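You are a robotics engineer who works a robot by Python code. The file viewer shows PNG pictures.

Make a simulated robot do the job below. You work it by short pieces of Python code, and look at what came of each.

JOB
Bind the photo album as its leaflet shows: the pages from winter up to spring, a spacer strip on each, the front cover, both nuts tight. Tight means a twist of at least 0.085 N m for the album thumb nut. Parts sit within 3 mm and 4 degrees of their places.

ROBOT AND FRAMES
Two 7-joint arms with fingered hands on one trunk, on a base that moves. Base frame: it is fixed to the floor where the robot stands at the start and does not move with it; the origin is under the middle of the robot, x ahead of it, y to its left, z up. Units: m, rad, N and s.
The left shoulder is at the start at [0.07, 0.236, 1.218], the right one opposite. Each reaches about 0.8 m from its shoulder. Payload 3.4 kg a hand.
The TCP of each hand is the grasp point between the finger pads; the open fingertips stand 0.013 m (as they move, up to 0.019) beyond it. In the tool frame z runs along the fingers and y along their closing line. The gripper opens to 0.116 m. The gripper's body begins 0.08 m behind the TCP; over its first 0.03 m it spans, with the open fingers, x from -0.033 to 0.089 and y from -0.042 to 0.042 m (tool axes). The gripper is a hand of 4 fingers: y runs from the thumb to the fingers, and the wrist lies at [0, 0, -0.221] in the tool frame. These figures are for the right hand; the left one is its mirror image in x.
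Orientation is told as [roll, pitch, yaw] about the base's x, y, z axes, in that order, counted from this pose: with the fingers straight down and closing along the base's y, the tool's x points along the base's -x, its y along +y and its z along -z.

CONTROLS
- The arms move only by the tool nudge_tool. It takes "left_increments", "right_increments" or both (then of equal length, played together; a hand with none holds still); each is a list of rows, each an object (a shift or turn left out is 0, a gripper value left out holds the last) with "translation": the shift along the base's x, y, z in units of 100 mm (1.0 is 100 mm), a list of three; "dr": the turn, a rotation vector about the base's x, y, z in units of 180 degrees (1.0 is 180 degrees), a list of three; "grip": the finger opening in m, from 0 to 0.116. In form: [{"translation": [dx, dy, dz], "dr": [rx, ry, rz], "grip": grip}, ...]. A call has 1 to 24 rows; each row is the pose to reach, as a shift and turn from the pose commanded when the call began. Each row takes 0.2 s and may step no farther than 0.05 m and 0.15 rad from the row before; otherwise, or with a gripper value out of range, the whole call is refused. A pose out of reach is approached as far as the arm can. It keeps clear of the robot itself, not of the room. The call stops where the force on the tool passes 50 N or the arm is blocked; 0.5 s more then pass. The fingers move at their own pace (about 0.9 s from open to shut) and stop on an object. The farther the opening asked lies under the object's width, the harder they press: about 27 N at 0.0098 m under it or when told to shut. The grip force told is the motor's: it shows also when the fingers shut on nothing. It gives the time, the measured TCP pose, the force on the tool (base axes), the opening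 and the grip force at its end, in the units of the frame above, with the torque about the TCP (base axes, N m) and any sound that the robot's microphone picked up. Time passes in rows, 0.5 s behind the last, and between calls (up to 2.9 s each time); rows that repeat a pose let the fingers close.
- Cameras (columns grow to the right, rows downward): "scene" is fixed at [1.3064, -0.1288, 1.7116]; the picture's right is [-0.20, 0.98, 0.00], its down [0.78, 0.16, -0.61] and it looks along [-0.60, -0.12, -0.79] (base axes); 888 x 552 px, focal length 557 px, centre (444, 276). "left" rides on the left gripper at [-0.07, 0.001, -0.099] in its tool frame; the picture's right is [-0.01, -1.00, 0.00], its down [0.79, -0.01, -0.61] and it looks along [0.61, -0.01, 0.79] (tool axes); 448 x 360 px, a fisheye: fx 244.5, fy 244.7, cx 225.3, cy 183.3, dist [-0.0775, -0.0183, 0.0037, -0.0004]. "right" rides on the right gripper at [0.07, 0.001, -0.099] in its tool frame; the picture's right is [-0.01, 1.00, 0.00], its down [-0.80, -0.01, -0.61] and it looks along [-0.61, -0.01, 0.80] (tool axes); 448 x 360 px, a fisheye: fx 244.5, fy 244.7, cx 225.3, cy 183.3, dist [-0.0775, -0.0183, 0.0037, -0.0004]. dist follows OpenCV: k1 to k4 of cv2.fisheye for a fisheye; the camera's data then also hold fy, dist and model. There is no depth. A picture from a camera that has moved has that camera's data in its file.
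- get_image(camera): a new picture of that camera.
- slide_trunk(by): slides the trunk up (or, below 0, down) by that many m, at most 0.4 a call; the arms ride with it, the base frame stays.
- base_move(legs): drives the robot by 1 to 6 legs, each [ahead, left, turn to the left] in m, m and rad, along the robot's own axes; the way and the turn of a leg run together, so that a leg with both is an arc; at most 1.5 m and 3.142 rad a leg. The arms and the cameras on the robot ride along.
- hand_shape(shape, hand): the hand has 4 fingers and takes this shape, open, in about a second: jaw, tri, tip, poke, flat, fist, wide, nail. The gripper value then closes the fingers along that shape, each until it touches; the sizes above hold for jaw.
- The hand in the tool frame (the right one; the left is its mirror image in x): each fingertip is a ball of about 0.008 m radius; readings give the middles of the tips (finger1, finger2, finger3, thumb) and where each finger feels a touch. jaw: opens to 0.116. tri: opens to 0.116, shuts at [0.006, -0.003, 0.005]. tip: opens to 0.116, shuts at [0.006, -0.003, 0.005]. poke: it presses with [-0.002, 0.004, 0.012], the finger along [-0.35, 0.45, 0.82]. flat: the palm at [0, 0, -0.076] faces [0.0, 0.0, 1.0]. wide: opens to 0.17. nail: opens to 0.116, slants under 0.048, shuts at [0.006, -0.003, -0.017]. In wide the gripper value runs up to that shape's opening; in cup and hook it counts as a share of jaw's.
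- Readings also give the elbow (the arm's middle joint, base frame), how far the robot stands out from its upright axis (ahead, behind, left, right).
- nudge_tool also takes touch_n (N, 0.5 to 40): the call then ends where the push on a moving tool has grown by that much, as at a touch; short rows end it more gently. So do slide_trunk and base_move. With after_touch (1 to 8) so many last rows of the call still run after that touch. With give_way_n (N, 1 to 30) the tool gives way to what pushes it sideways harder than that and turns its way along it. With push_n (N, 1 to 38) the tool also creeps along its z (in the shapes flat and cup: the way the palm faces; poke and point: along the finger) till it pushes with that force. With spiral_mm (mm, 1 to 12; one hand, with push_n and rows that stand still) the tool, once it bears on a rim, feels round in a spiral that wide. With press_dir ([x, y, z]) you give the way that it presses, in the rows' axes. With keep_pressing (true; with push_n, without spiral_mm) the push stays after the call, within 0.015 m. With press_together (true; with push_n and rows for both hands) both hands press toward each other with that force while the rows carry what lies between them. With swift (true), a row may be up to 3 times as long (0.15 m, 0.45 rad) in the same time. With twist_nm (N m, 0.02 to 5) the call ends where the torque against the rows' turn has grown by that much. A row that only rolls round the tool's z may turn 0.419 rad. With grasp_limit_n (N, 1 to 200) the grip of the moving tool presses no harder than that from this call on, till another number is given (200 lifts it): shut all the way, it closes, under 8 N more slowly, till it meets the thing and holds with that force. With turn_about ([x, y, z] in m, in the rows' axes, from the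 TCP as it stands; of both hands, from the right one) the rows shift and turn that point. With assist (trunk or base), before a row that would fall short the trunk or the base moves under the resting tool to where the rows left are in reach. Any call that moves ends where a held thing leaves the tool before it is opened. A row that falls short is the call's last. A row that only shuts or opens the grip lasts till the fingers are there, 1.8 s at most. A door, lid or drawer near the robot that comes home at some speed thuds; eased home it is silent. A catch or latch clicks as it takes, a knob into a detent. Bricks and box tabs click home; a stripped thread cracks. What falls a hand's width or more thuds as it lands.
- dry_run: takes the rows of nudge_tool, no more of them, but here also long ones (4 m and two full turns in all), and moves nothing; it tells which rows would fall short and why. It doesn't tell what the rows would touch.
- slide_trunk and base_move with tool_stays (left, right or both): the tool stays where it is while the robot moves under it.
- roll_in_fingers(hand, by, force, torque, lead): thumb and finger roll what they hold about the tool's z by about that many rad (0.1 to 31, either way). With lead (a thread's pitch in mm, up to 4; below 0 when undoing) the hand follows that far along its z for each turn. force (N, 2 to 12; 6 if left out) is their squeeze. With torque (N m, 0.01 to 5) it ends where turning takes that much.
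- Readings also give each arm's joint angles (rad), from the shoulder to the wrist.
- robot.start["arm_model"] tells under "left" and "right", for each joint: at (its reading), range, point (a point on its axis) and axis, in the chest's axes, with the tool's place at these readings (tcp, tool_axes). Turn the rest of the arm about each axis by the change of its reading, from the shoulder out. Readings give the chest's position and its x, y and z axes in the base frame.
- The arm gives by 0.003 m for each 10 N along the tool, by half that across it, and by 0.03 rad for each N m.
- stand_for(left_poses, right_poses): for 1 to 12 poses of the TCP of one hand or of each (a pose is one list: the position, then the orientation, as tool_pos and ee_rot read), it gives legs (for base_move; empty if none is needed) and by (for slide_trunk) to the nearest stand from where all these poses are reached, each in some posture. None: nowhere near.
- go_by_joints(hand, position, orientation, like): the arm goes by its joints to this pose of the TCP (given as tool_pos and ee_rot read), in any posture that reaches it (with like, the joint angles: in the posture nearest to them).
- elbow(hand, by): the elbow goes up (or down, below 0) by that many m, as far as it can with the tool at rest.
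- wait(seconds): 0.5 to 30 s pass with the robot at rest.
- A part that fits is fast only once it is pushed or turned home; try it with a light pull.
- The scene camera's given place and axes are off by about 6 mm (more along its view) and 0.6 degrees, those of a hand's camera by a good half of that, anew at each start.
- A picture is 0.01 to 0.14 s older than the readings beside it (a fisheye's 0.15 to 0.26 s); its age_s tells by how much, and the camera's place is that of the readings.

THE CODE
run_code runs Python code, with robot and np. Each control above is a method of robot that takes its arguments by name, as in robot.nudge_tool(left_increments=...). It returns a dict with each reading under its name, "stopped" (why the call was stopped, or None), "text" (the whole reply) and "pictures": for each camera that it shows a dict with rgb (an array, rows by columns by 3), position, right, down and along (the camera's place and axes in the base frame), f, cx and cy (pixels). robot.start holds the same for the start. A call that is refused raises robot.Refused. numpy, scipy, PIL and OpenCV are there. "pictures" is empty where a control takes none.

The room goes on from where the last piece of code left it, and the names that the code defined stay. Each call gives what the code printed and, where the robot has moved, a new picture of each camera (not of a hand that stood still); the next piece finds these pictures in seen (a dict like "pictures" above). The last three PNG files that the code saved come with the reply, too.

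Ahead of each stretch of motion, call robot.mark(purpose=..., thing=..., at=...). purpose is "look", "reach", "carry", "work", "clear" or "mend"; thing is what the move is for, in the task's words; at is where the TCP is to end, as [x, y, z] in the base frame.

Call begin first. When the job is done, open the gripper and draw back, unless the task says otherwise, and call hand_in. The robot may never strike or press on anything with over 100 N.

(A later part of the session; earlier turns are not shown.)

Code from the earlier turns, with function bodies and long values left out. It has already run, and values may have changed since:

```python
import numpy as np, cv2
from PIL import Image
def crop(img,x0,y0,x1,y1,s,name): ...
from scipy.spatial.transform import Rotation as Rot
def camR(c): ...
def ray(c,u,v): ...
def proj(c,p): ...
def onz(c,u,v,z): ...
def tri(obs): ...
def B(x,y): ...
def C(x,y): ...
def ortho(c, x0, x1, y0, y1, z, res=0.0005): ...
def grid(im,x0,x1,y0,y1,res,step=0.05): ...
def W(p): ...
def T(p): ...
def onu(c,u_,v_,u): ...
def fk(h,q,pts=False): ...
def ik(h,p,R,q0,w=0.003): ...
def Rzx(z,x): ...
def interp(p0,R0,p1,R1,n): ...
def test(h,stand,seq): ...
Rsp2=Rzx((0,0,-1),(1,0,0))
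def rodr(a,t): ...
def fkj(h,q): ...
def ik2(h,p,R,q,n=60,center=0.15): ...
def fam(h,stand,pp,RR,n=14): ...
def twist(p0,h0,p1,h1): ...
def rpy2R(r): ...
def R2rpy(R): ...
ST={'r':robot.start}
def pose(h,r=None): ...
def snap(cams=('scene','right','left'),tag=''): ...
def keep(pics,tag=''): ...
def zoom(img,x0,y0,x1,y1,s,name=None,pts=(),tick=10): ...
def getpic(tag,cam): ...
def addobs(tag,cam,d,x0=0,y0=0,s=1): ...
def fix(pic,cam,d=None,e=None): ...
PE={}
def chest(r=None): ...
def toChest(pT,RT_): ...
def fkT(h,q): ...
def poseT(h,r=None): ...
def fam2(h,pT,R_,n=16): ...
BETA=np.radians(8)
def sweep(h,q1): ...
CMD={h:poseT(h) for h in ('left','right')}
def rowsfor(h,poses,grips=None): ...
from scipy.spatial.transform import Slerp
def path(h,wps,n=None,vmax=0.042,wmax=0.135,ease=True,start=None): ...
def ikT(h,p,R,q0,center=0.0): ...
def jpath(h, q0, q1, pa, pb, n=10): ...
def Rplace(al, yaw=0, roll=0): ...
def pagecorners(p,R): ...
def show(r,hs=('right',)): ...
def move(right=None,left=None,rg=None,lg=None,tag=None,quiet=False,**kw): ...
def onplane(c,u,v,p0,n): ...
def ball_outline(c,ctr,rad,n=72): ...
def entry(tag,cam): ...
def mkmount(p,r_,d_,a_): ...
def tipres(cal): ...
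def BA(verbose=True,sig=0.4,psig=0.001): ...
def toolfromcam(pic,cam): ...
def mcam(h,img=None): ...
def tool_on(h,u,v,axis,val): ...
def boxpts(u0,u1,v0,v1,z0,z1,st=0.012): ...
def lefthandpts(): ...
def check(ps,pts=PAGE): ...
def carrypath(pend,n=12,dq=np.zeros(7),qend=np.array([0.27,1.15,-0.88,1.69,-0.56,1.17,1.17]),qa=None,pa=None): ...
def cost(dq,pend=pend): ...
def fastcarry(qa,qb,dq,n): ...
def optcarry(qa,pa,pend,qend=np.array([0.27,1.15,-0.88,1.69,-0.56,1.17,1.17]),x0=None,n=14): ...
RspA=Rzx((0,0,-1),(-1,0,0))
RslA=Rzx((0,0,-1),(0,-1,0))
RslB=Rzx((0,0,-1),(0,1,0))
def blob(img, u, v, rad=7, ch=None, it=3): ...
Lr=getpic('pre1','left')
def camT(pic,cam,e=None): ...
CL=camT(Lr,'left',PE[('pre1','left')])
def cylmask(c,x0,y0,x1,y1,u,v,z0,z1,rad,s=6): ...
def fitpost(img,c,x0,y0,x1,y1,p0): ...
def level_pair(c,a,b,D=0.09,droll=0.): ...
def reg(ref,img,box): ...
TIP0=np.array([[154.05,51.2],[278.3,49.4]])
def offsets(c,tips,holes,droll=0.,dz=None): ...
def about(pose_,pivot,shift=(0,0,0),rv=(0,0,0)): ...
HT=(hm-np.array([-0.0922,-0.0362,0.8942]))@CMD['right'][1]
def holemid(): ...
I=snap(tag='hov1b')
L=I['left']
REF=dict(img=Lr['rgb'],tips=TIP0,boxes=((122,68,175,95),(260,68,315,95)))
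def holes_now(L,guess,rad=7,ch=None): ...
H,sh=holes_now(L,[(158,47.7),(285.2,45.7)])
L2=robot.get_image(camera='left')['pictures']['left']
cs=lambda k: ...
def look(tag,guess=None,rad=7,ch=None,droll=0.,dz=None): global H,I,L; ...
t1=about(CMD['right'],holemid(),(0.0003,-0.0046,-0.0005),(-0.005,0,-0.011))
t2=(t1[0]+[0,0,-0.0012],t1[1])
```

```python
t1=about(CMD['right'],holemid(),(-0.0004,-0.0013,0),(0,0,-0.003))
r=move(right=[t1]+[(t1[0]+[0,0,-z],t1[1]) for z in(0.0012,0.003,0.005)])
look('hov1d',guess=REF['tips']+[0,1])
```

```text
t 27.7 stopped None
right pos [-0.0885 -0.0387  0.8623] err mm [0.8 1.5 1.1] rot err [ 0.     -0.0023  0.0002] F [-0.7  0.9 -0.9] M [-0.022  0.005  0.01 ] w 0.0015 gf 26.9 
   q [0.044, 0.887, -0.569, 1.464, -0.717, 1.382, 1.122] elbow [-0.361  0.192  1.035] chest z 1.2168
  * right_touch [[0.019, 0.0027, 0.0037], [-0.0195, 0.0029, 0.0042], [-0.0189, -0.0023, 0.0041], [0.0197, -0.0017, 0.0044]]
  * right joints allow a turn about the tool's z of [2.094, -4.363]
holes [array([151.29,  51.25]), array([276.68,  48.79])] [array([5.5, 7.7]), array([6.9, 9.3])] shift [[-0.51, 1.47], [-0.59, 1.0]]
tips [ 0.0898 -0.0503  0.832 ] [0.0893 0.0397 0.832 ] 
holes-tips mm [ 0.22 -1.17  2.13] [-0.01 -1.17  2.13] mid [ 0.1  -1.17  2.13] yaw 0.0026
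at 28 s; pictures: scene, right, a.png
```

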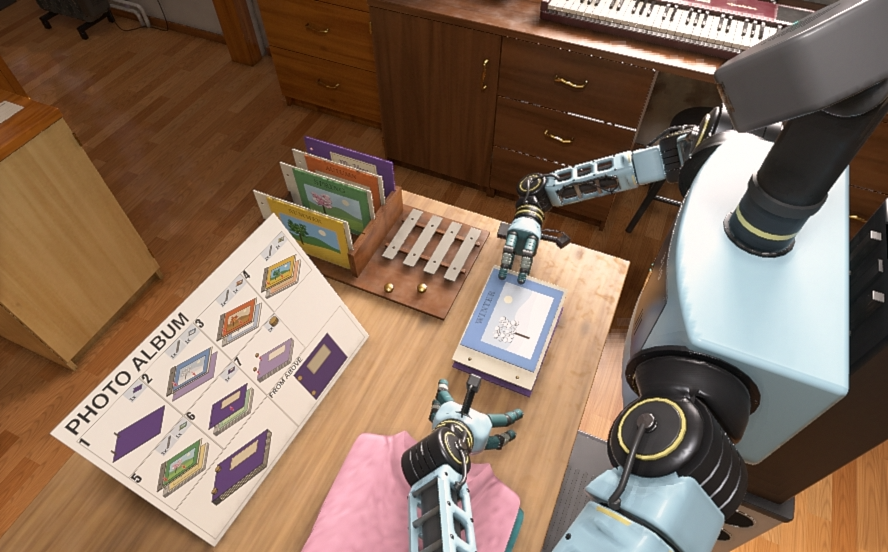

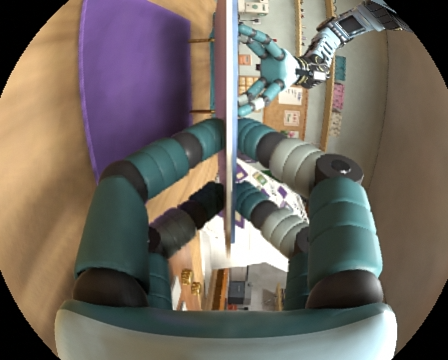

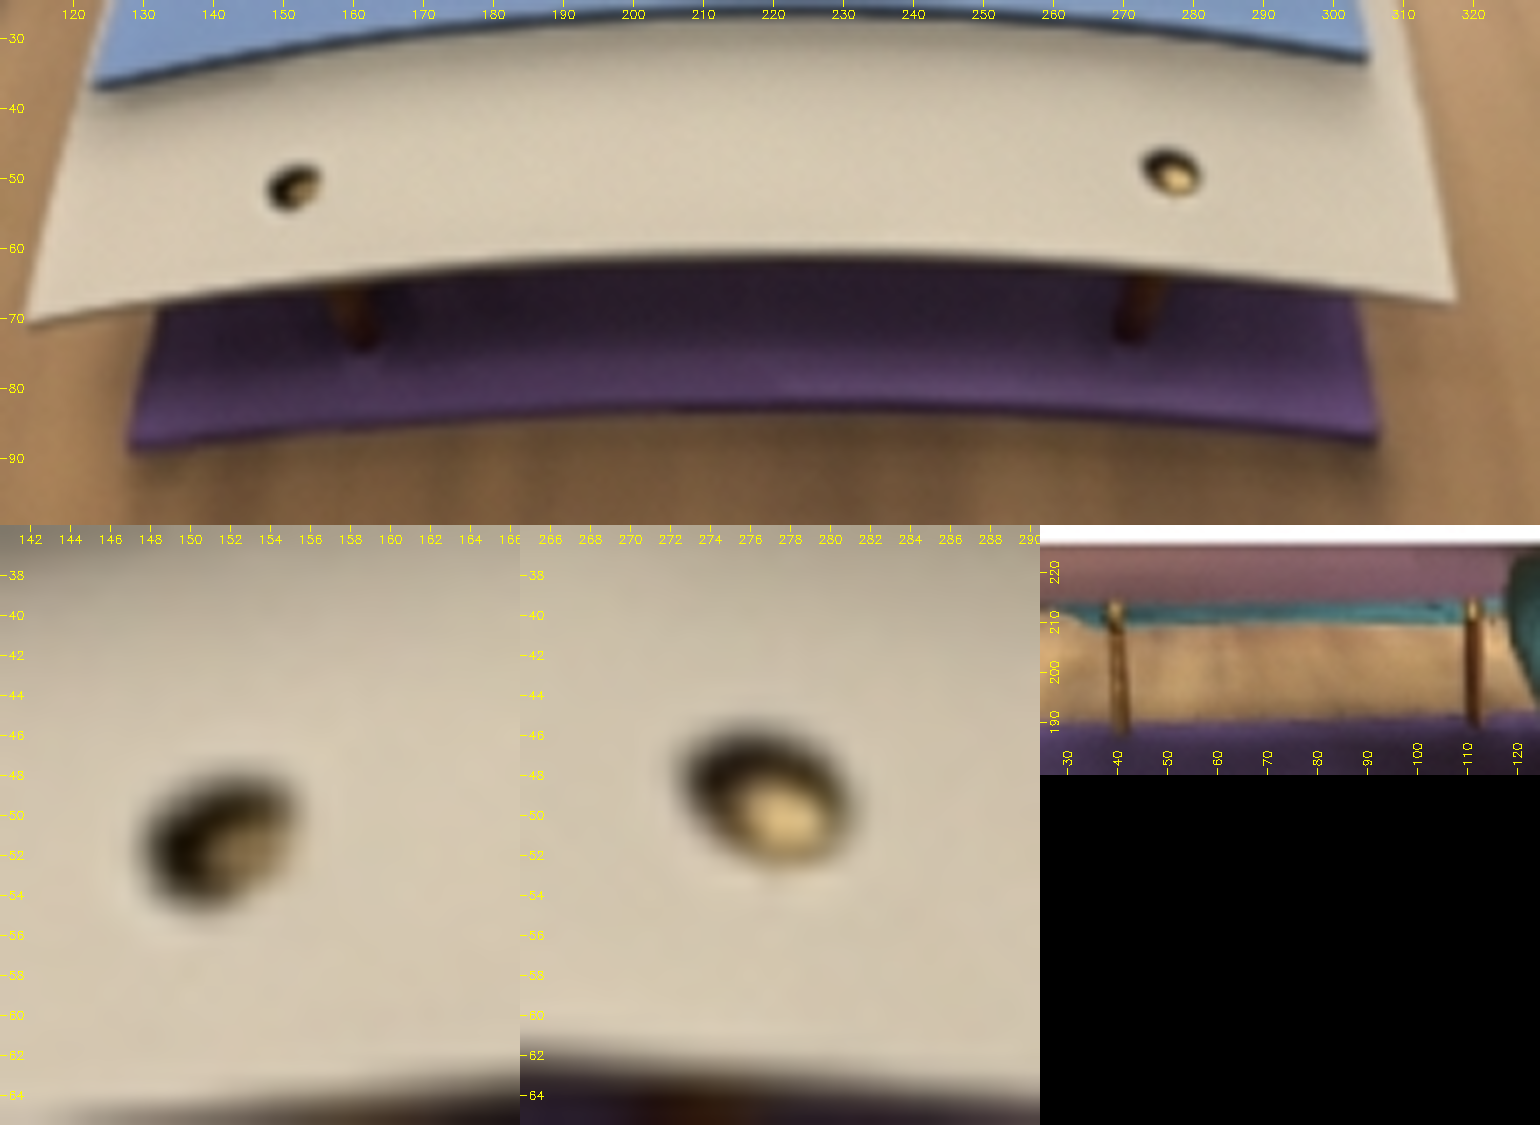

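```python
p,R=CMD['right']
r=move(right=[(p+[0,a,-b],R) for a,b in((0.0008,0.0002),(0.0015,0.0005),(0.002,0.001))])
look('hov1e',guess=REF['tips']+[0,1])
```

```text
t 28.3 stopped None
right pos [-0.0882 -0.0372  0.8625] err mm [1.  1.  2.3] rot err [ 0.     -0.0023 -0.0018] F [-0.2  1.  -0.5] M [-0.015  0.068 -0.01 ] w 0.0015 gf 26.7 
   q [0.04, 0.888, -0.569, 1.466, -0.716, 1.381, 1.119] elbow [-0.362  0.195  1.032] chest z 1.2168
  * right_touch [[0.0197, 0.0033, 0.0036], [-0.0197, 0.0025, 0.0046], [-0.0194, -0.0018, 0.0045], [0.0188, -0.0029, 0.0039]]
  * right joints allow a turn about the tool's z of [2.094, -4.363]
holes [array([153.19,  54.5 ]), array([277.81,  49.78])] [array([5.2, 8.4]), array([2.6, 3.2])] shift [[-0.49, 1.3], [-0.67, 1.17]]
tips [ 0.0898 -0.0503  0.832 ] [0.0893 0.0397 0.832 ] 
holes-tips mm [2.26 0.21 0.14] [-0.79  0.14  0.14] mid [0.73 0.17 0.14] yaw 0.0339
at 28 s; pictures: scene, a.png
```

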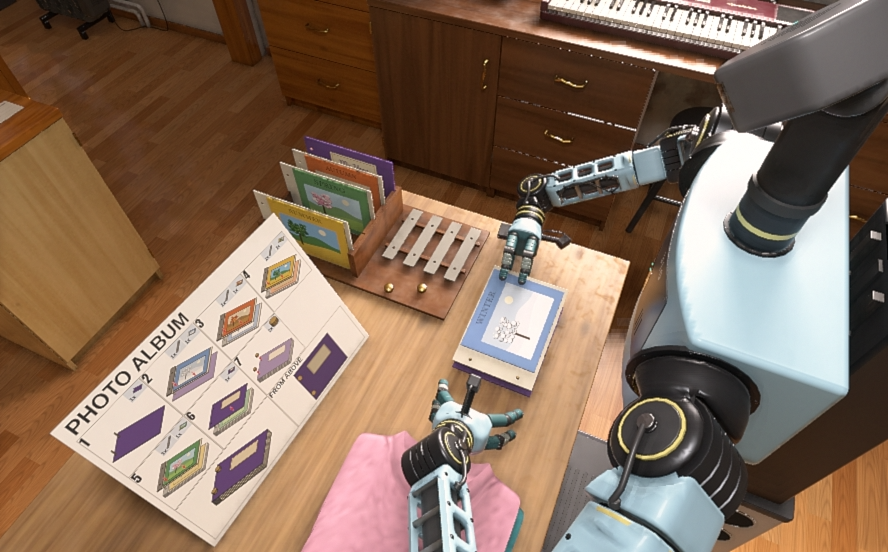

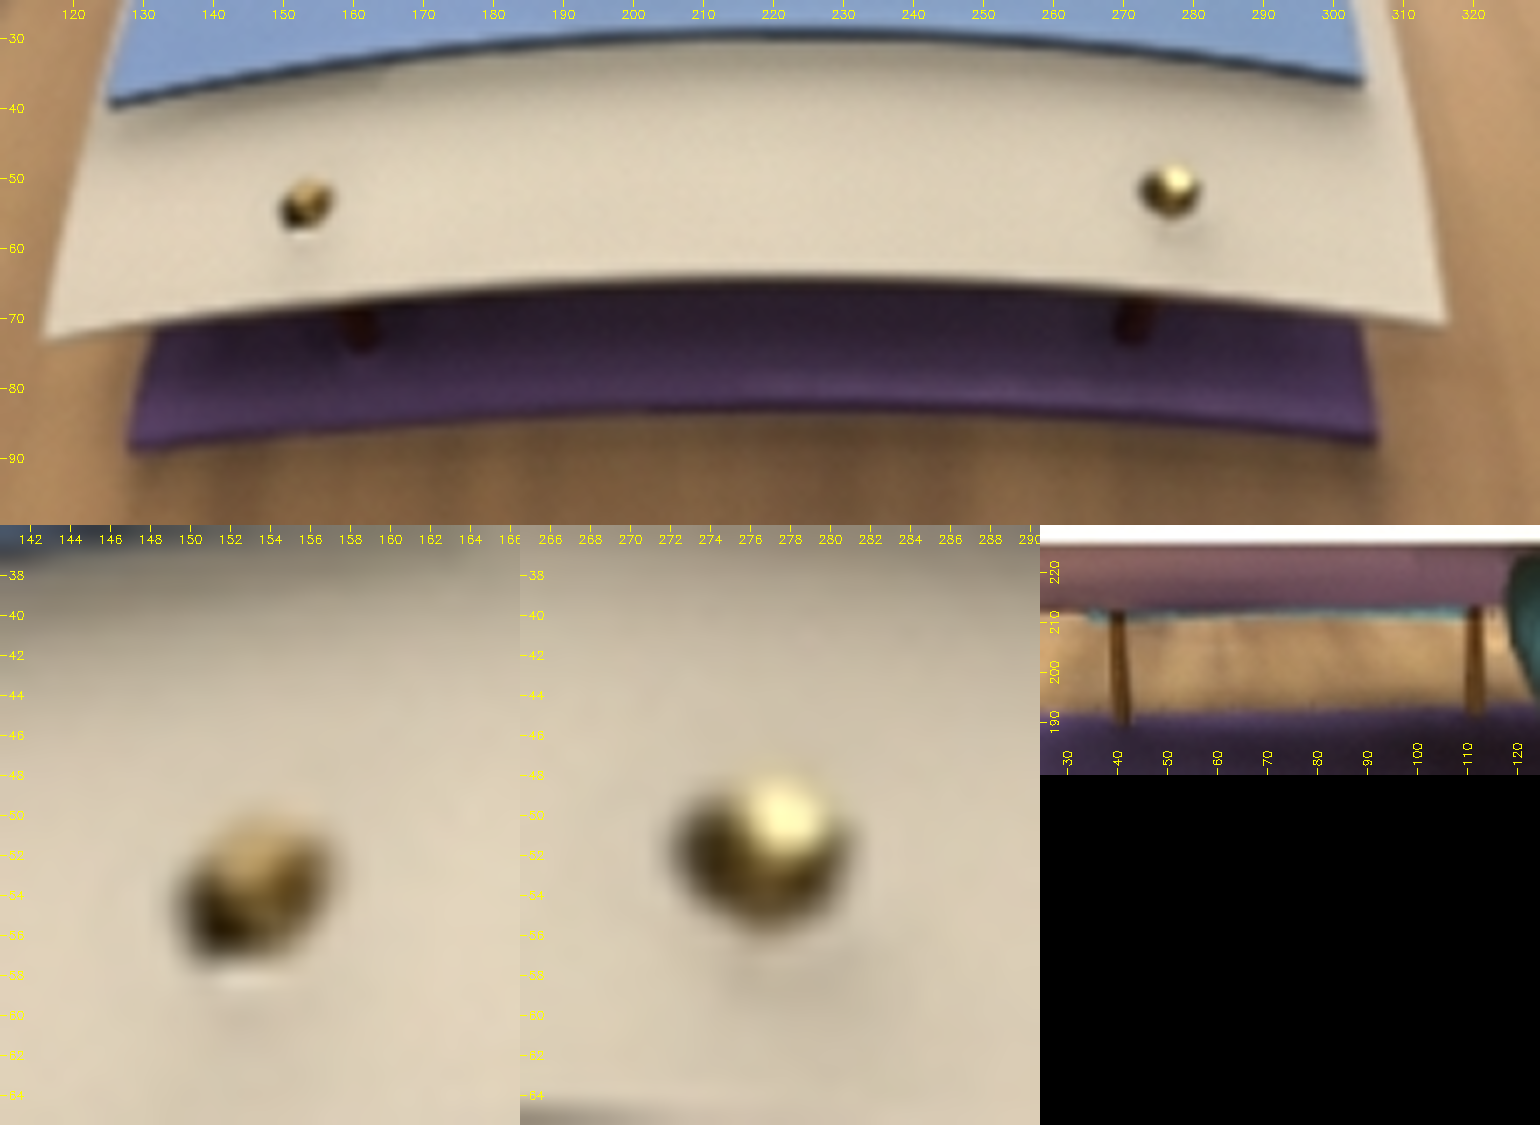

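```python
def lowerpath(zhole0,zhole1,ztcp1,pitch1,n1=4,n2=3,Lh=0.179):
    # holes sink straight; then the hand pitches on about its fingertips
    p,R=CMD['right']; b0=p+R@[0,0,0.004]; t0=np.arcsin((b0[2]-0.0025-zhole0)/Lh)
    pitch0=np.arcsin(-R[2,2]/np.cos(BETA)); out=[]
    zb1=b0[2]+(ztcp1-b0[2])*0.4; t1=np.arcsin((zb1-0.0025-zhole1)/Lh); t2=np.arcsin((ztcp1-0.0025-zhole1)/Lh)
    keys=[(b0[2]+(zb1-b0[2])*s,t0+(t1-t0)*s,(t1-t0)*s) for s in np.arange(1,n1+1)/n1]+[(zb1+(ztcp1-zb1)*s,t1+(t2-t1)*s,(t1-t0)+(pitch1-pitch0-(t1-t0))*s) for s in np.arange(1,n2+1)/n2]
    for z,t,dp in keys:
        Rn=Rot.from_euler('y',dp).as_matrix()@R; b=np.array([b0[0]+Lh*(np.cos(t0)-np.cos(t)),b0[1],z]); out.append((b-Rn@[0,0,0.004],Rn))
    print('tilts',np.degrees([t0,t1,t2,pitch0]).round(1)); return out
ps=lowerpath(0.829,0.804,0.841,np.radians(22))
for p,R in ps: print(p,np.degrees(np.arcsin(-R[2,2])).round(1),'knuckle low',(p+R@[0.019,-0.039,-0.03])[2]-0.011)
r=move(right=ps,touch_n=4)
I=snap(('left',),'low1'); zoom(I['left']['rgb'],110,20,330,100,7,'a.png')
```

```text
tilts [ 9.1 14.8 11.1  5. ]
[-0.0884 -0.0382  0.8584] 6.4 knuckle low 0.8122073573194414
[-0.0876 -0.0382  0.8566] 7.8 knuckle low 0.8113347717738103
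[-0.0866 -0.0382  0.8548] 9.2 knuckle low 0.8104831674907111
[-0.0855 -0.0382  0.8531] 10.7 knuckle low 0.8096519015384269
[-0.0864 -0.0382  0.8495] 14.4 knuckle low 0.808740039792338
[-0.0872 -0.0382  0.846 ] 18.1 knuckle low 0.8079514844298804
[-0.0878 -0.0382  0.8425] 21.8 knuckle low 0.8072734644910351
t 30.8 stopped None
right pos [-0.0862 -0.0363  0.8431] err mm [1.6 1.9 0.6] rot err [-0.0005 -0.0004 -0.0004] F [-0.2 -0.5  0.5] M [-0.059 -0.147  0.03 ] w 0.0015 gf 26.6 
   q [0.065, 1.026, -0.628, 1.669, -0.909, 1.159, 1.319] elbow [-0.383  0.191  1.064] chest z 1.2168
  * right_touch [[0.0197, 0.0025, 0.0044], [-0.0187, 0.0017, 0.004], [-0.0185, -0.0027, 0.0031], [0.019, -0.0041, 0.0038]]
  * right joints allow a turn about the tool's z of [1.745, -4.363]
at 31 s; pictures: scene, right, a.png
```

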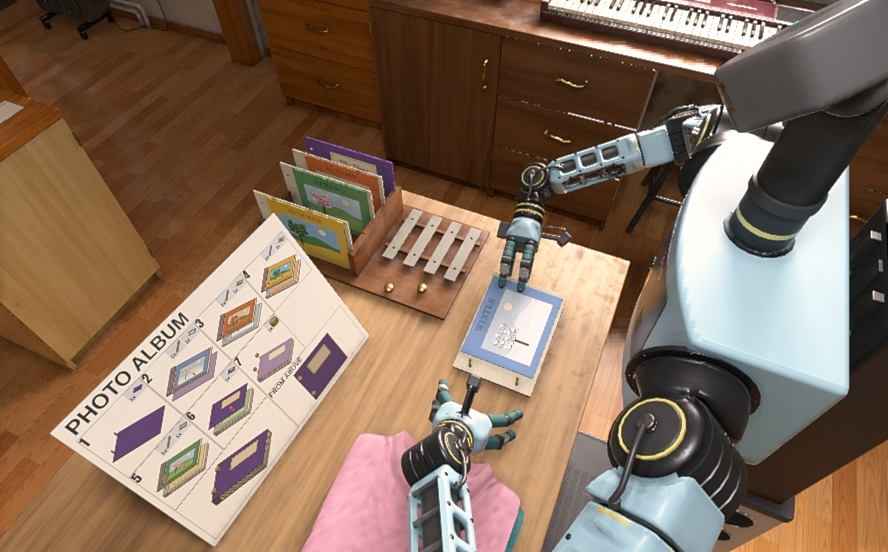

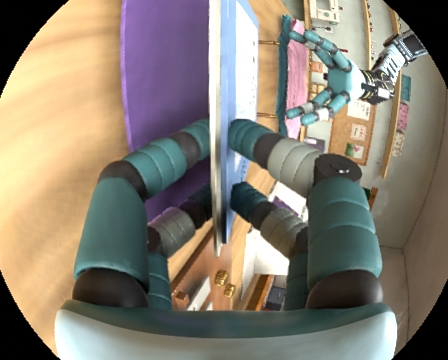

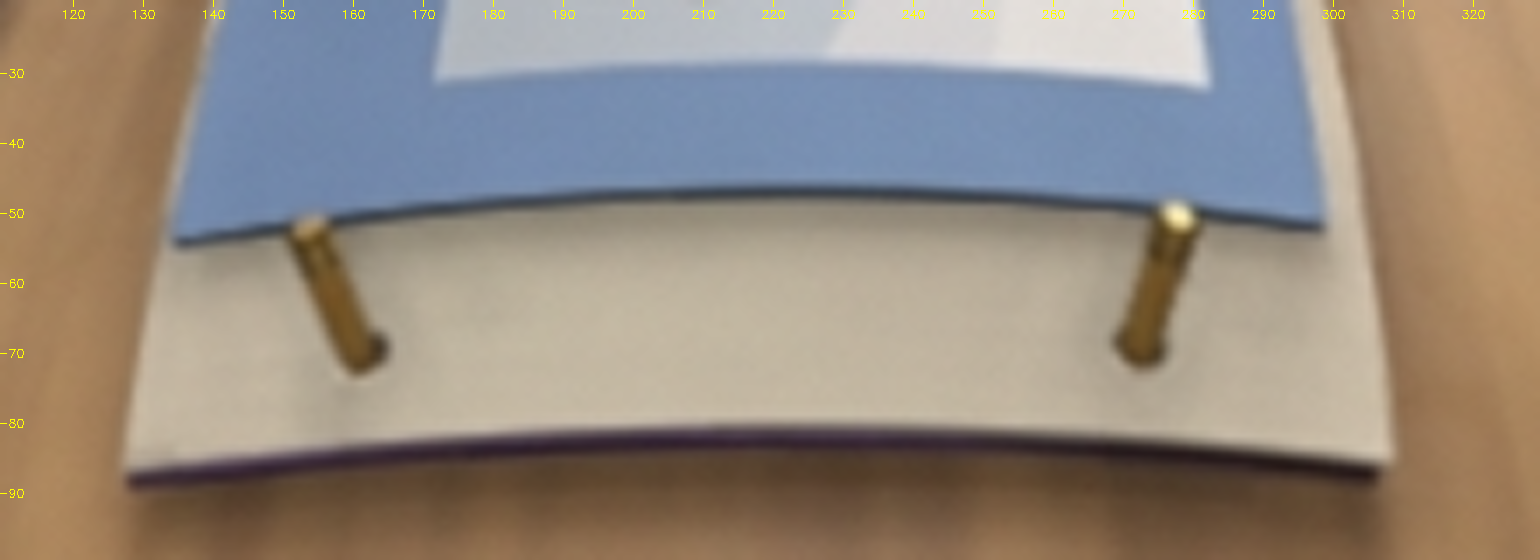

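```python
p,R=CMD['right']
robot.mark(purpose='clear',thing='winter page',at=W(p+[-0.045,0,0.004]).tolist())
r=move(right=[(p,R),(p+[-0.003,0,0.001],R),(p+[-0.032,0,0.001],R),(p+[-0.045,0,0.004],R)],rg=[0.012,0.012,0.012,0.012])
I=snap(('left',),'rel1'); zoom(I['left']['rgb'],110,20,330,100,7,'a.png')
```

```text
t 32.9 stopped None
right pos [-0.1316 -0.0368  0.8475] err mm [1.2 1.4 1. ] rot err [-0.0005 -0.0004 -0.0004] F [ 0.7 -0.7 -0.5] M [0.023 0.036 0.01 ] w 0.012 gf 0.0 
   q [0.035, 1.093, -0.581, 1.6, -0.831, 1.248, 1.237] elbow [-0.394  0.2    1.078] chest z 1.2168
  * right joints allow a turn about the tool's z of [1.92, -4.363]
at 33 s; pictures: scene, right, a.png
```

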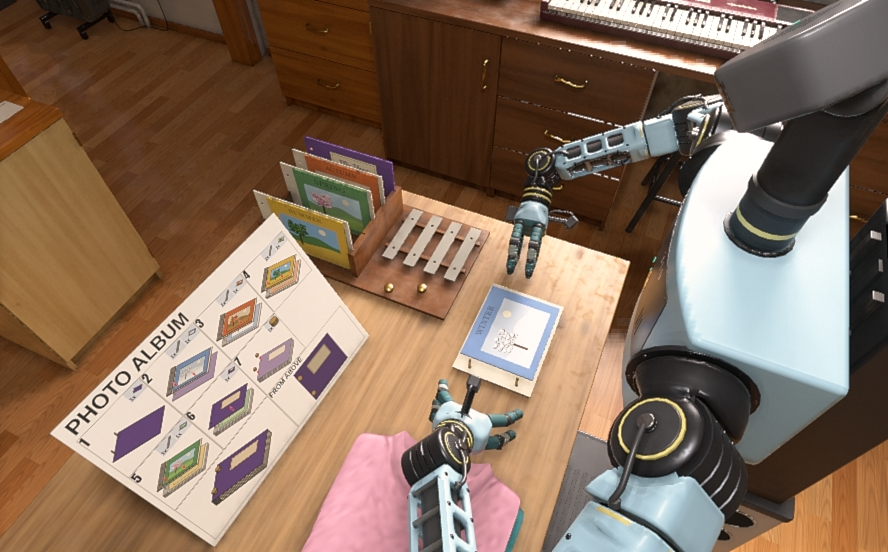

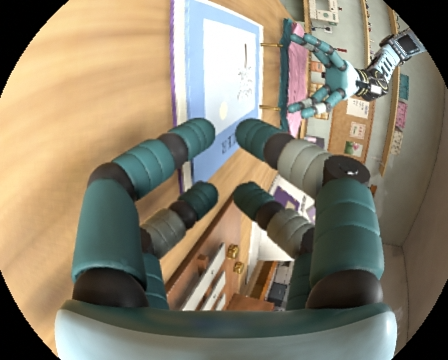

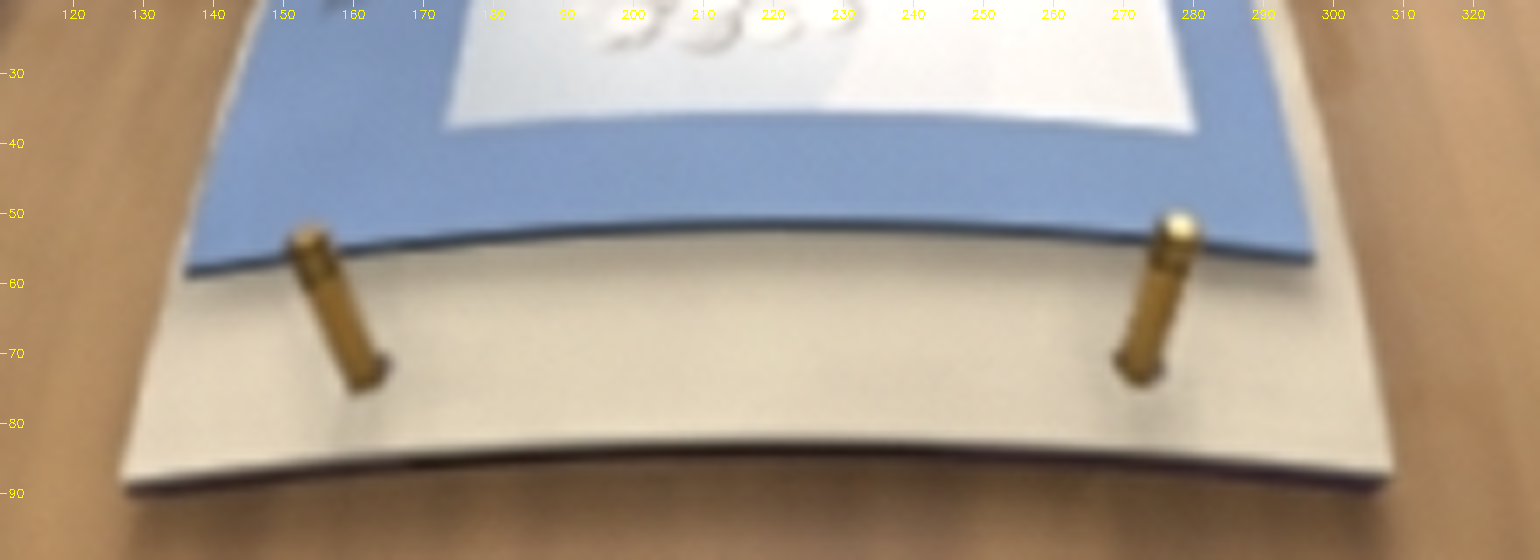

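```python
c=camT(getpic('stand','left'),'left',PE[('stand','left')])
f6=lambda a,b:(140+(a+.5)/6-.5,(b+.5)/6-.5)
print([onz(c,*f6(*x),0.8175) for x in((835,212),(833,312),(1400,343),(1403,428),(836,35),(838,127))])
c=camT(getpic('stand','right'),'right',PE[('stand','right')])
f6=lambda a,b:(230+(a+.5)/6-.5,110+(b+.5)/6-.5)
print([onz(c,*f6(*x),0.8175) for x in((153,173),(149,244),(626,189),(613,258),(125,540),(126,594))])
def qnow(h='right'): return np.array(ST['r'][h+'_joint angles'])
sp=(np.array([-0.1445,-0.163,0.865]),RspA)
for nm,Rp,Rl in (('camR->far',RspA,RslA),('camR->near',RspA,RslB),('camL->near',Rsp2,RslB),('camL->far',Rsp2,RslA)):
    ps=[(np.array([-0.14,-0.08,0.88]),Slerp([0,1],Rot.from_matrix([CMD['right'][1],Rp]))(0.45).as_matrix()),(sp[0],Rp),(sp[0]-[0,0,0.045],Rp),(sp[0],Rp),(np.array([0.09,-0.005,0.87]),Rl),(np.array([0.09,-0.005,0.82]),Rl)]
    print(nm,robot.dry_run(right_increments=rowsfor('right',ps))['text'].split('\n')[0])
    q=qnow(); pa=CMD['right']
    for p,R in ps:
        for a,b in interp(*pa,p,R,5): q,e=ikT('right',a,b,q,center=0.02)
        pa=(p,R); print('    ',q.round(2),round(e,4))
```

```text
[array([-0.068 , -0.1738,  0.8175]), array([-0.0685, -0.1498,  0.8175]), array([-0.2169, -0.1739,  0.8175]), array([-0.2206, -0.1506,  0.8175]), array([-0.0674, -0.2185,  0.8175]), array([-0.0681, -0.1949,  0.8175])]
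[array([-0.2187, -0.1506,  0.8175]), array([-0.2185, -0.1741,  0.8175]), array([-0.0679, -0.1492,  0.8175]), array([-0.067 , -0.1741,  0.8175]), array([-0.2193, -0.2889,  0.8175]), array([-0.2174, -0.314 ,  0.8175])]
camR->far every row is in reach
     [ 0.71  1.1  -1.02  1.69 -1.25  1.42  1.14] 0.0
     [ 1.17  0.9  -1.47  1.76 -1.86  1.4   0.87] 0.0
     [ 1.15  0.86 -1.57  1.68 -1.89  1.29  0.86] 0.0
     [ 1.24  0.9  -1.56  1.76 -1.82  1.37  0.88] 0.0
     [ 1.39  0.27 -1.83  1.99 -1.86  1.36  0.2 ] 0.0
     [ 1.33  0.24 -1.93  1.9  -1.95  1.27  0.19] 0.0
camR->near every row is in reach
     [ 0.71  1.1  -1.02  1.69 -1.25  1.42  1.14] 0.0
     [ 1.17  0.9  -1.47  1.76 -1.86  1.4   0.87] 0.0
     [ 1.15  0.86 -1.57  1.68 -1.89  1.29  0.86] 0.0
     [ 1.24  0.9  -1.56  1.76 -1.82  1.37  0.88] 0.0
     [ 0.63  0.23 -1.2   1.99 -2.42  1.93  2.98] 0.0008
     [ 0.64  0.28 -1.31  1.9  -2.44  1.76  2.98] 0.0004
camL->near right hand would fall short: row 2, 3, 4, 5 (row 2: joint 5, 6, 7 at its end (1 is at the shoulder); short by 0.024 m and 0.314 rad; another posture of the arm reaches the last pose; with assist the robot looks for a place from which the rows are in reach)
     [ 0.33  1.46 -0.86  2.09 -1.3   0.68  2.57] 0.0
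     [ 0.3   0.06 -0.09  1.8  -2.84  1.99  2.98] 0.1143
     [ 0.24  0.07 -0.09  1.72 -2.84  1.93  2.98] 0.1061
     [ 0.3   0.06 -0.09  1.8  -2.84  1.99  2.98] 0.1143
     [ 0.63  0.23 -1.2   1.99 -2.42  1.94  2.98] 0.0004
     [ 0.64  0.28 -1.31  1.9  -2.44  1.76  2.98] 0.0004
camL->far right hand would fall short: row 2, 3, 4, 5 (row 2: joint 5, 6, 7 at its end (1 is at the shoulder); short by 0.024 m and 0.314 rad; another posture of the arm reaches the last pose; with assist the robot looks for a place from which the rows are in reach)
     [ 0.33  1.46 -0.86  2.09 -1.3   0.68  2.57] 0.0
     [ 0.3   0.06 -0.09  1.8  -2.84  1.99  2.98] 0.1143
     [ 0.24  0.07 -0.09  1.72 -2.84  1.93  2.98] 0.1061
     [ 0.3   0.06 -0.09  1.8  -2.84  1.99  2.98] 0.1143
     [-0.18 -0.38 -0.65  1.99 -0.5  -1.99  1.97] 0.0214
     [-0.13 -0.26 -0.67  1.9  -0.31 -1.94  2.12] 0.0
at 33 s; pictures: scene
```

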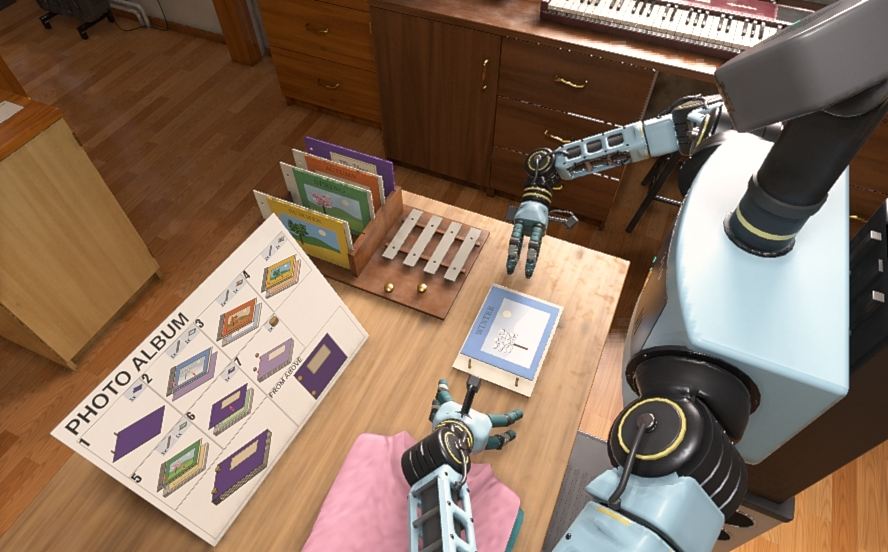

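```python
def slerp(Ra,Rb,s): return Slerp([0,1],Rot.from_matrix([Ra,Rb]))(s).as_matrix()
def go(wps,grip=None,dry=True,**kw):
    pk={k:kw.pop(k) for k in('n','vmax','wmax','ease') if k in kw}
    ps=path('right',wps,**pk)
    if dry:
        t=robot.dry_run(right_increments=rowsfor('right',ps))['text']
        if 'every row is in reach' not in t: print('NOT MOVED:',t); return None
    g=None
    if grip is not None: g=list(grip) if np.ndim(grip) else list(np.interp(np.arange(1,len(ps)+1),[0,max(1,len(ps)*0.6)],[max(ST['r']['right_width'],0),grip]))
    return move(right=ps,rg=g,**kw)
sp=np.array([-0.1448,-0.1628,0.848])
robot.mark(purpose='reach',thing='spacer strip',at=W(sp-[0,0,0.027]).tolist())
r=go([((-0.14,-0.095,0.872),slerp(CMD['right'][1],RspA,0.5)),(sp,RspA)],grip=0.031)
I=snap(('right',),'s4pre'); zoom(I['right']['rgb'],110,30,340,300,4.5,'a.png')
```

```text
t 36.5 stopped None
right pos [-0.1429 -0.1605  0.8486] err mm [1.9 2.3 0.6] rot err [ 0.001  -0.002  -0.0003] F [0.7 0.5 0.3] M [0.017 0.014 0.03 ] w 0.0308 gf 0.0 
   q [0.784, 0.82, -1.035, 1.756, -2.084, 1.574, 0.791] elbow [-0.342  0.07   1.083] chest z 1.2181
  * right joints allow a turn about the tool's z of [2.618, -3.84]
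at 36 s; pictures: scene, right, a.png
```

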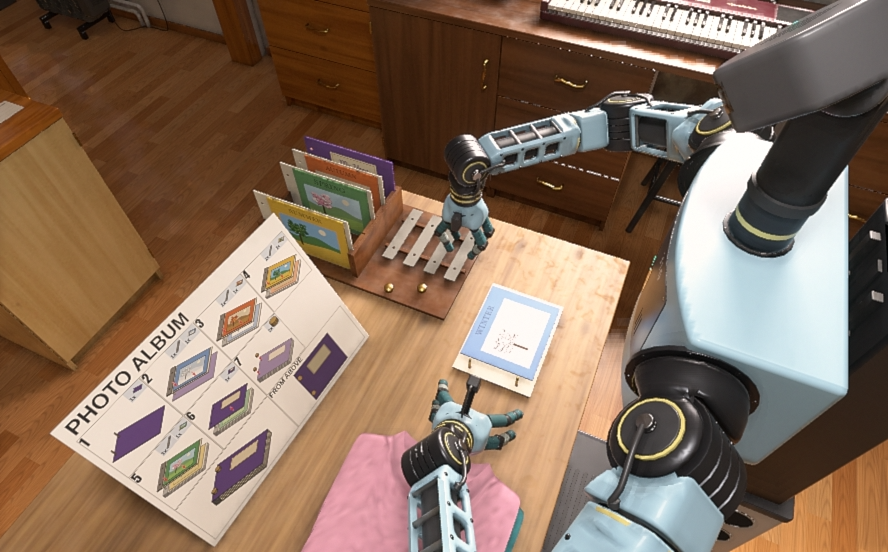

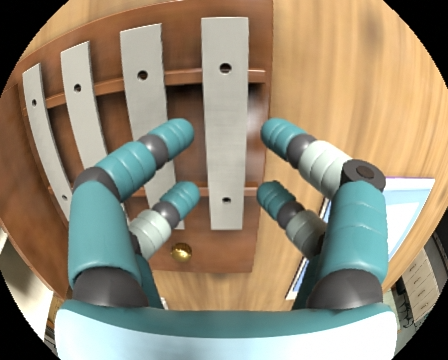

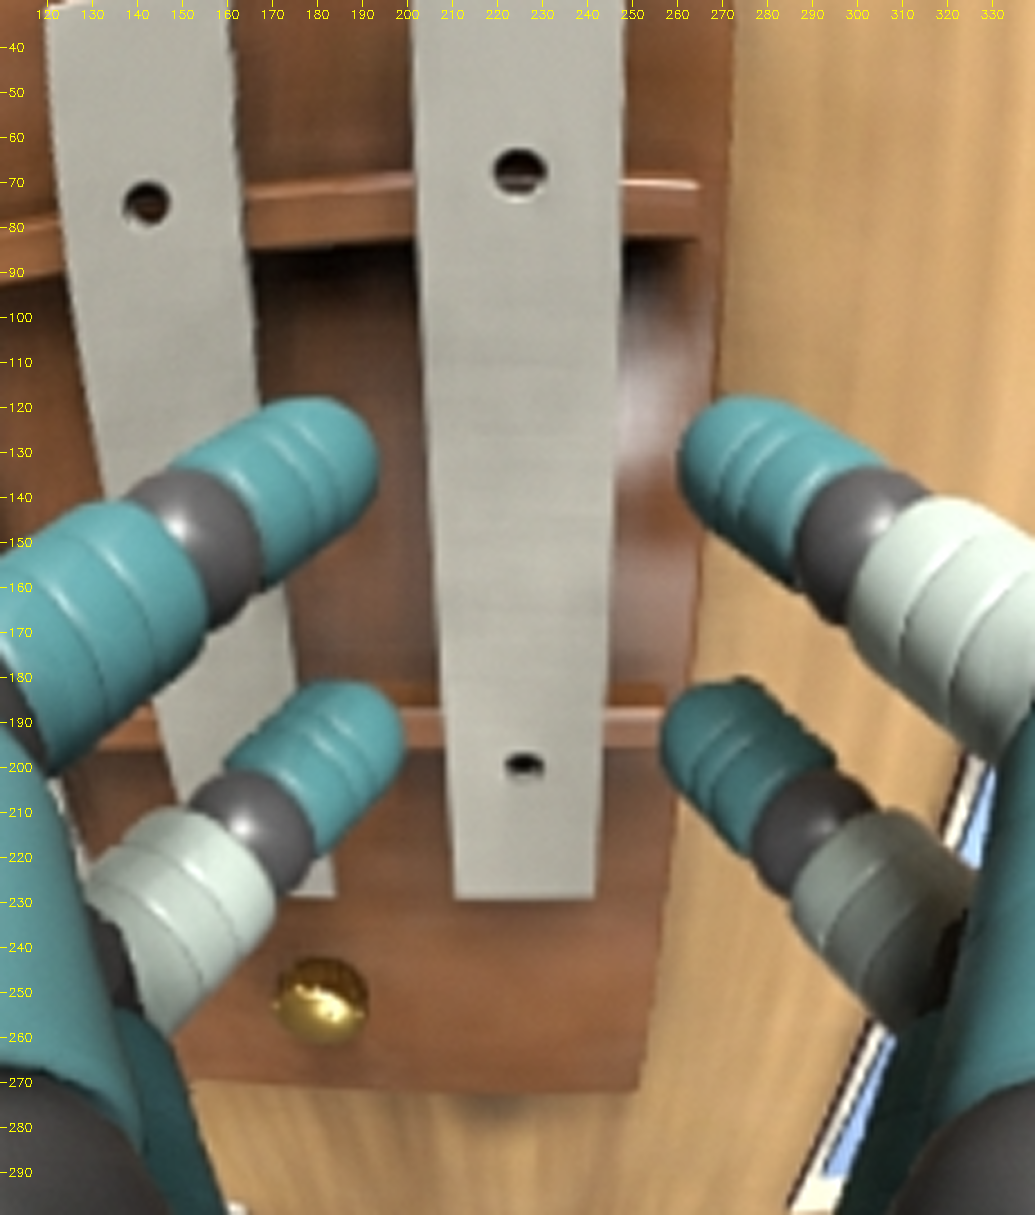

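```python
from scipy.optimize import brentq
def strip_in_tool(img,g1,g2,r1=9,r2=7):
    a,da=blob(img,*g1,rad=r1); b,db=blob(img,*g2,rad=r2)
    z=brentq(lambda z:np.linalg.norm(tool_on('right',*a,2,z)-tool_on('right',*b,2,z))-0.09,-0.03,0.12)
    A,Bq=tool_on('right',*a,2,z),tool_on('right',*b,2,z); print('px',a,da,b,db,'\nholes in tool',A,Bq); return A,Bq
A,Bq=strip_in_tool(I['right']['rgb'],(225,67.5),(226,199.5))
print([tool_on('right',u,v,2,A[2]) for u,v in((201.7,67.5),(247.5,67.5),(208.8,199.5),(243.3,199.5),(210.6,229.2),(241.6,229),(226,17))])
print(toolfromcam(I['right'],'right')[0])
zoom(I['right']['rgb'],160,230,205,275,16,'a.png',tick=5)
```

```text
px [224.9433  67.484 ] [ 9.6835 11.4568] [226.1713 199.3617] [4.275  8.2463] 
holes in tool [ 0.0464 -0.001   0.0302] [-0.0436 -0.0006  0.0302]
[array([ 0.0467, -0.0132,  0.0302]), array([0.0466, 0.0108, 0.0302]), array([-0.0437, -0.0128,  0.0302]), array([-0.0437,  0.0113,  0.0302]), array([-0.0748, -0.0129,  0.0302]), array([-0.0745,  0.0114,  0.0302]), array([ 0.0759, -0.0003,  0.0302])]
[-0.1428 -0.1615  0.8467]
at 36 s; pictures: a.png
```

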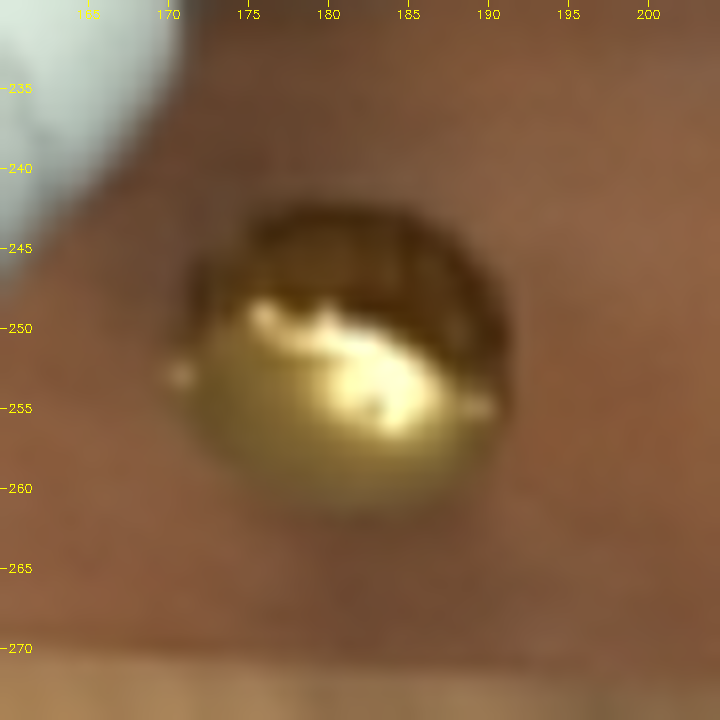

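```python
p,R=CMD['right']; g=p+R@[0.0007,-0.0008,0.027]
r=move(right=path('right',[(g,R)],n=3)+[(g,R)]*2,rg=[0.031]*3+[0.017]*2)
print(r['right_fingertips'])
I=snap(('right',),'s4grip'); zoom(I['right']['rgb'],140,30,310,300,4.5,'a.png')
```

```text
t 38.4 stopped None
right pos [-0.1439 -0.1619  0.8204] err mm [ 1.6  1.7 -0.6] rot err [ 0.003  -0.002  -0.0003] F [-0.2 -1.6  2.9] M [0.066 0.025 0.01 ] w 0.0231 gf 16.3 
   q [0.754, 0.798, -1.059, 1.7, -2.117, 1.515, 0.771] elbow [-0.339  0.074  1.074] chest z 1.2181
  * left_mean force [-0.09, -0.2, 0.06]
  * right_mean force [0.03, 0.17, 3.65]
  * right_touch [[0.019, 0.0136, 0.0054], [-0.0179, 0.0124, 0.0043], [-0.0184, -0.0118, 0.0041], [0.0191, -0.0111, 0.0027]]
  * right joints allow a turn about the tool's z of [2.618, -3.84]
[[0.0192, 0.0179, 0.0039], [-0.0197, 0.0168, 0.0046], [-0.0199, -0.0176, 0.004], [0.0187, -0.0176, 0.0029]]
at 38 s; pictures: scene, right, a.png
```

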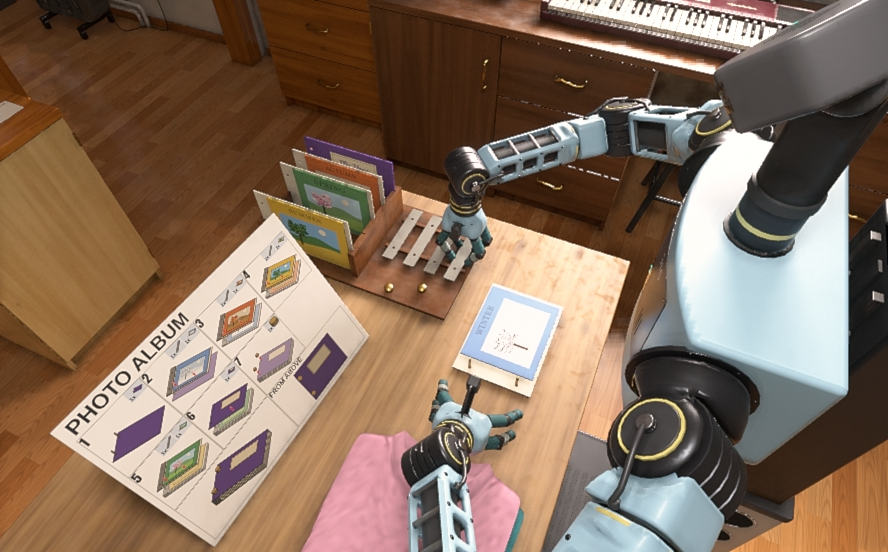

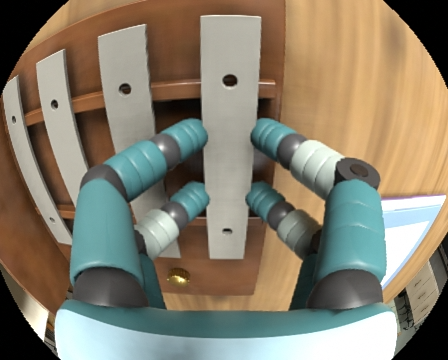

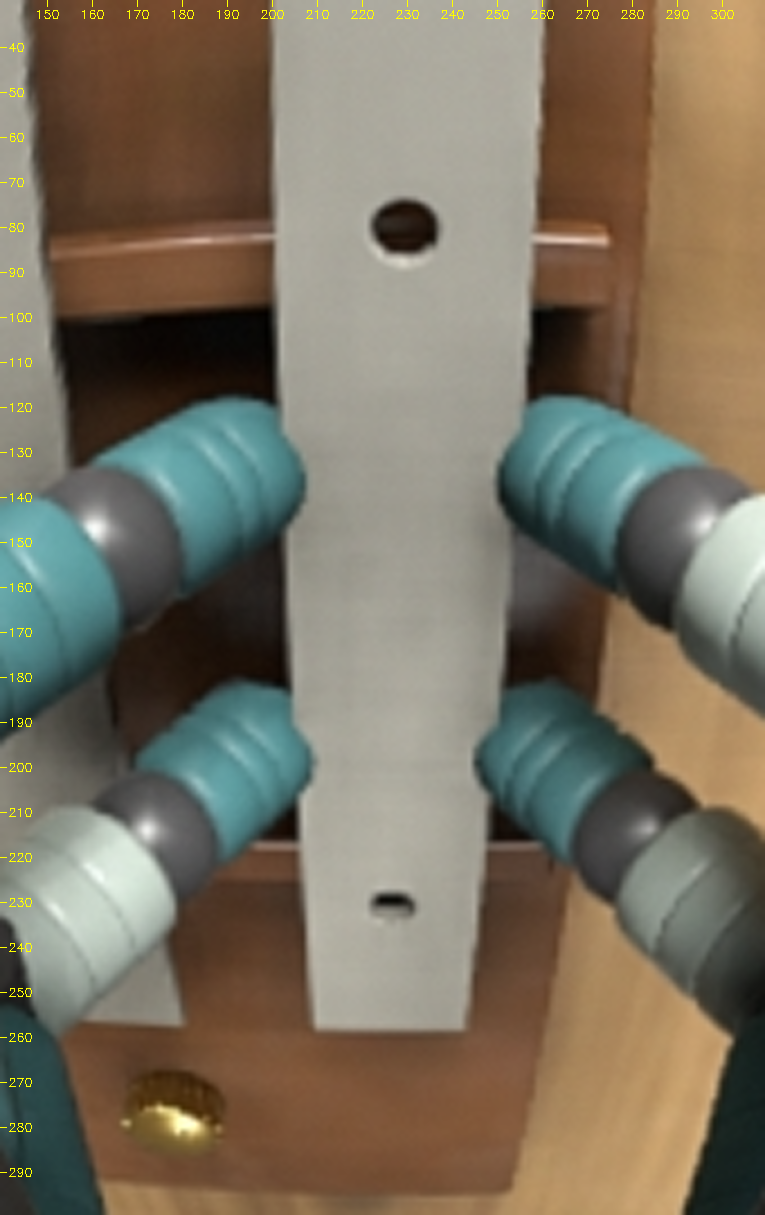

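```python
STRIP=boxpts(-0.075,0.075,-0.012,0.012,0.003,0.006)
p,R=CMD['right']; hv=np.array([0.068,-0.0065,0.849])
wps=[(p+[0,0,0.012],R),(p+[0.01,0.005,0.04],slerp(R,RslA,0.05)),((-0.02,-0.07,0.872),slerp(R,RslA,0.7)),(hv,RslA)]
check(path('right',wps)[-6:],STRIP)
robot.mark(purpose='carry',thing='spacer strip',at=W((0.089,-0.0065,0.82)).tolist())
r=go(wps,vmax=0.034)
I=snap(('right','left'),'s4hov'); zoom(I['right']['rgb'],140,30,340,300,4.5,'a.png'); zoom(I['left']['rgb'],110,0,330,100,7,'b.png')
```

```text
[-0.032 -0.079  0.872] minz 0.866 {'leaf': 0.206, 'rack': 0.196, 'wall': 0.186, 'left': 0.134}
[-0.013 -0.065  0.872] minz 0.866 {'leaf': 0.191, 'rack': 0.207, 'wall': 0.197, 'left': 0.124}
[ 0.008 -0.05   0.868] minz 0.862 {'leaf': 0.178, 'rack': 0.22, 'wall': 0.21, 'left': 0.111}
[ 0.032 -0.032  0.861] minz 0.855 {'leaf': 0.17, 'rack': 0.241, 'wall': 0.229, 'left': 0.096}
[ 0.057 -0.014  0.852] minz 0.846 {'leaf': 0.173, 'rack': 0.263, 'wall': 0.25, 'left': 0.081}
[ 0.068 -0.007  0.849] minz 0.843 {'leaf': 0.176, 'rack': 0.273, 'wall': 0.26, 'left': 0.075}
t 42.3 stopped None
right pos [ 0.0707 -0.0041  0.8491] err mm [2.7 2.4 0.1] rot err [ 0.002  -0.002  -0.0001] F [ 1.   0.7 -0.1] M [-0.014  0.017  0.02 ] w 0.0232 gf 16.0 
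   q [0.89, 0.38, -1.471, 2.023, -2.211, 1.684, 0.0] elbow [-0.234  0.019  1.051] chest z 1.2166
  * right_touch [[0.0192, 0.013, 0.0046], [-0.0178, 0.0115, 0.0035], [-0.0184, -0.0125, 0.0046], [0.0194, -0.0109, 0.0029]]
  * right joints allow a turn about the tool's z of [3.316, -3.142]
at 42 s; pictures: scene, right, a.png, b.png
```

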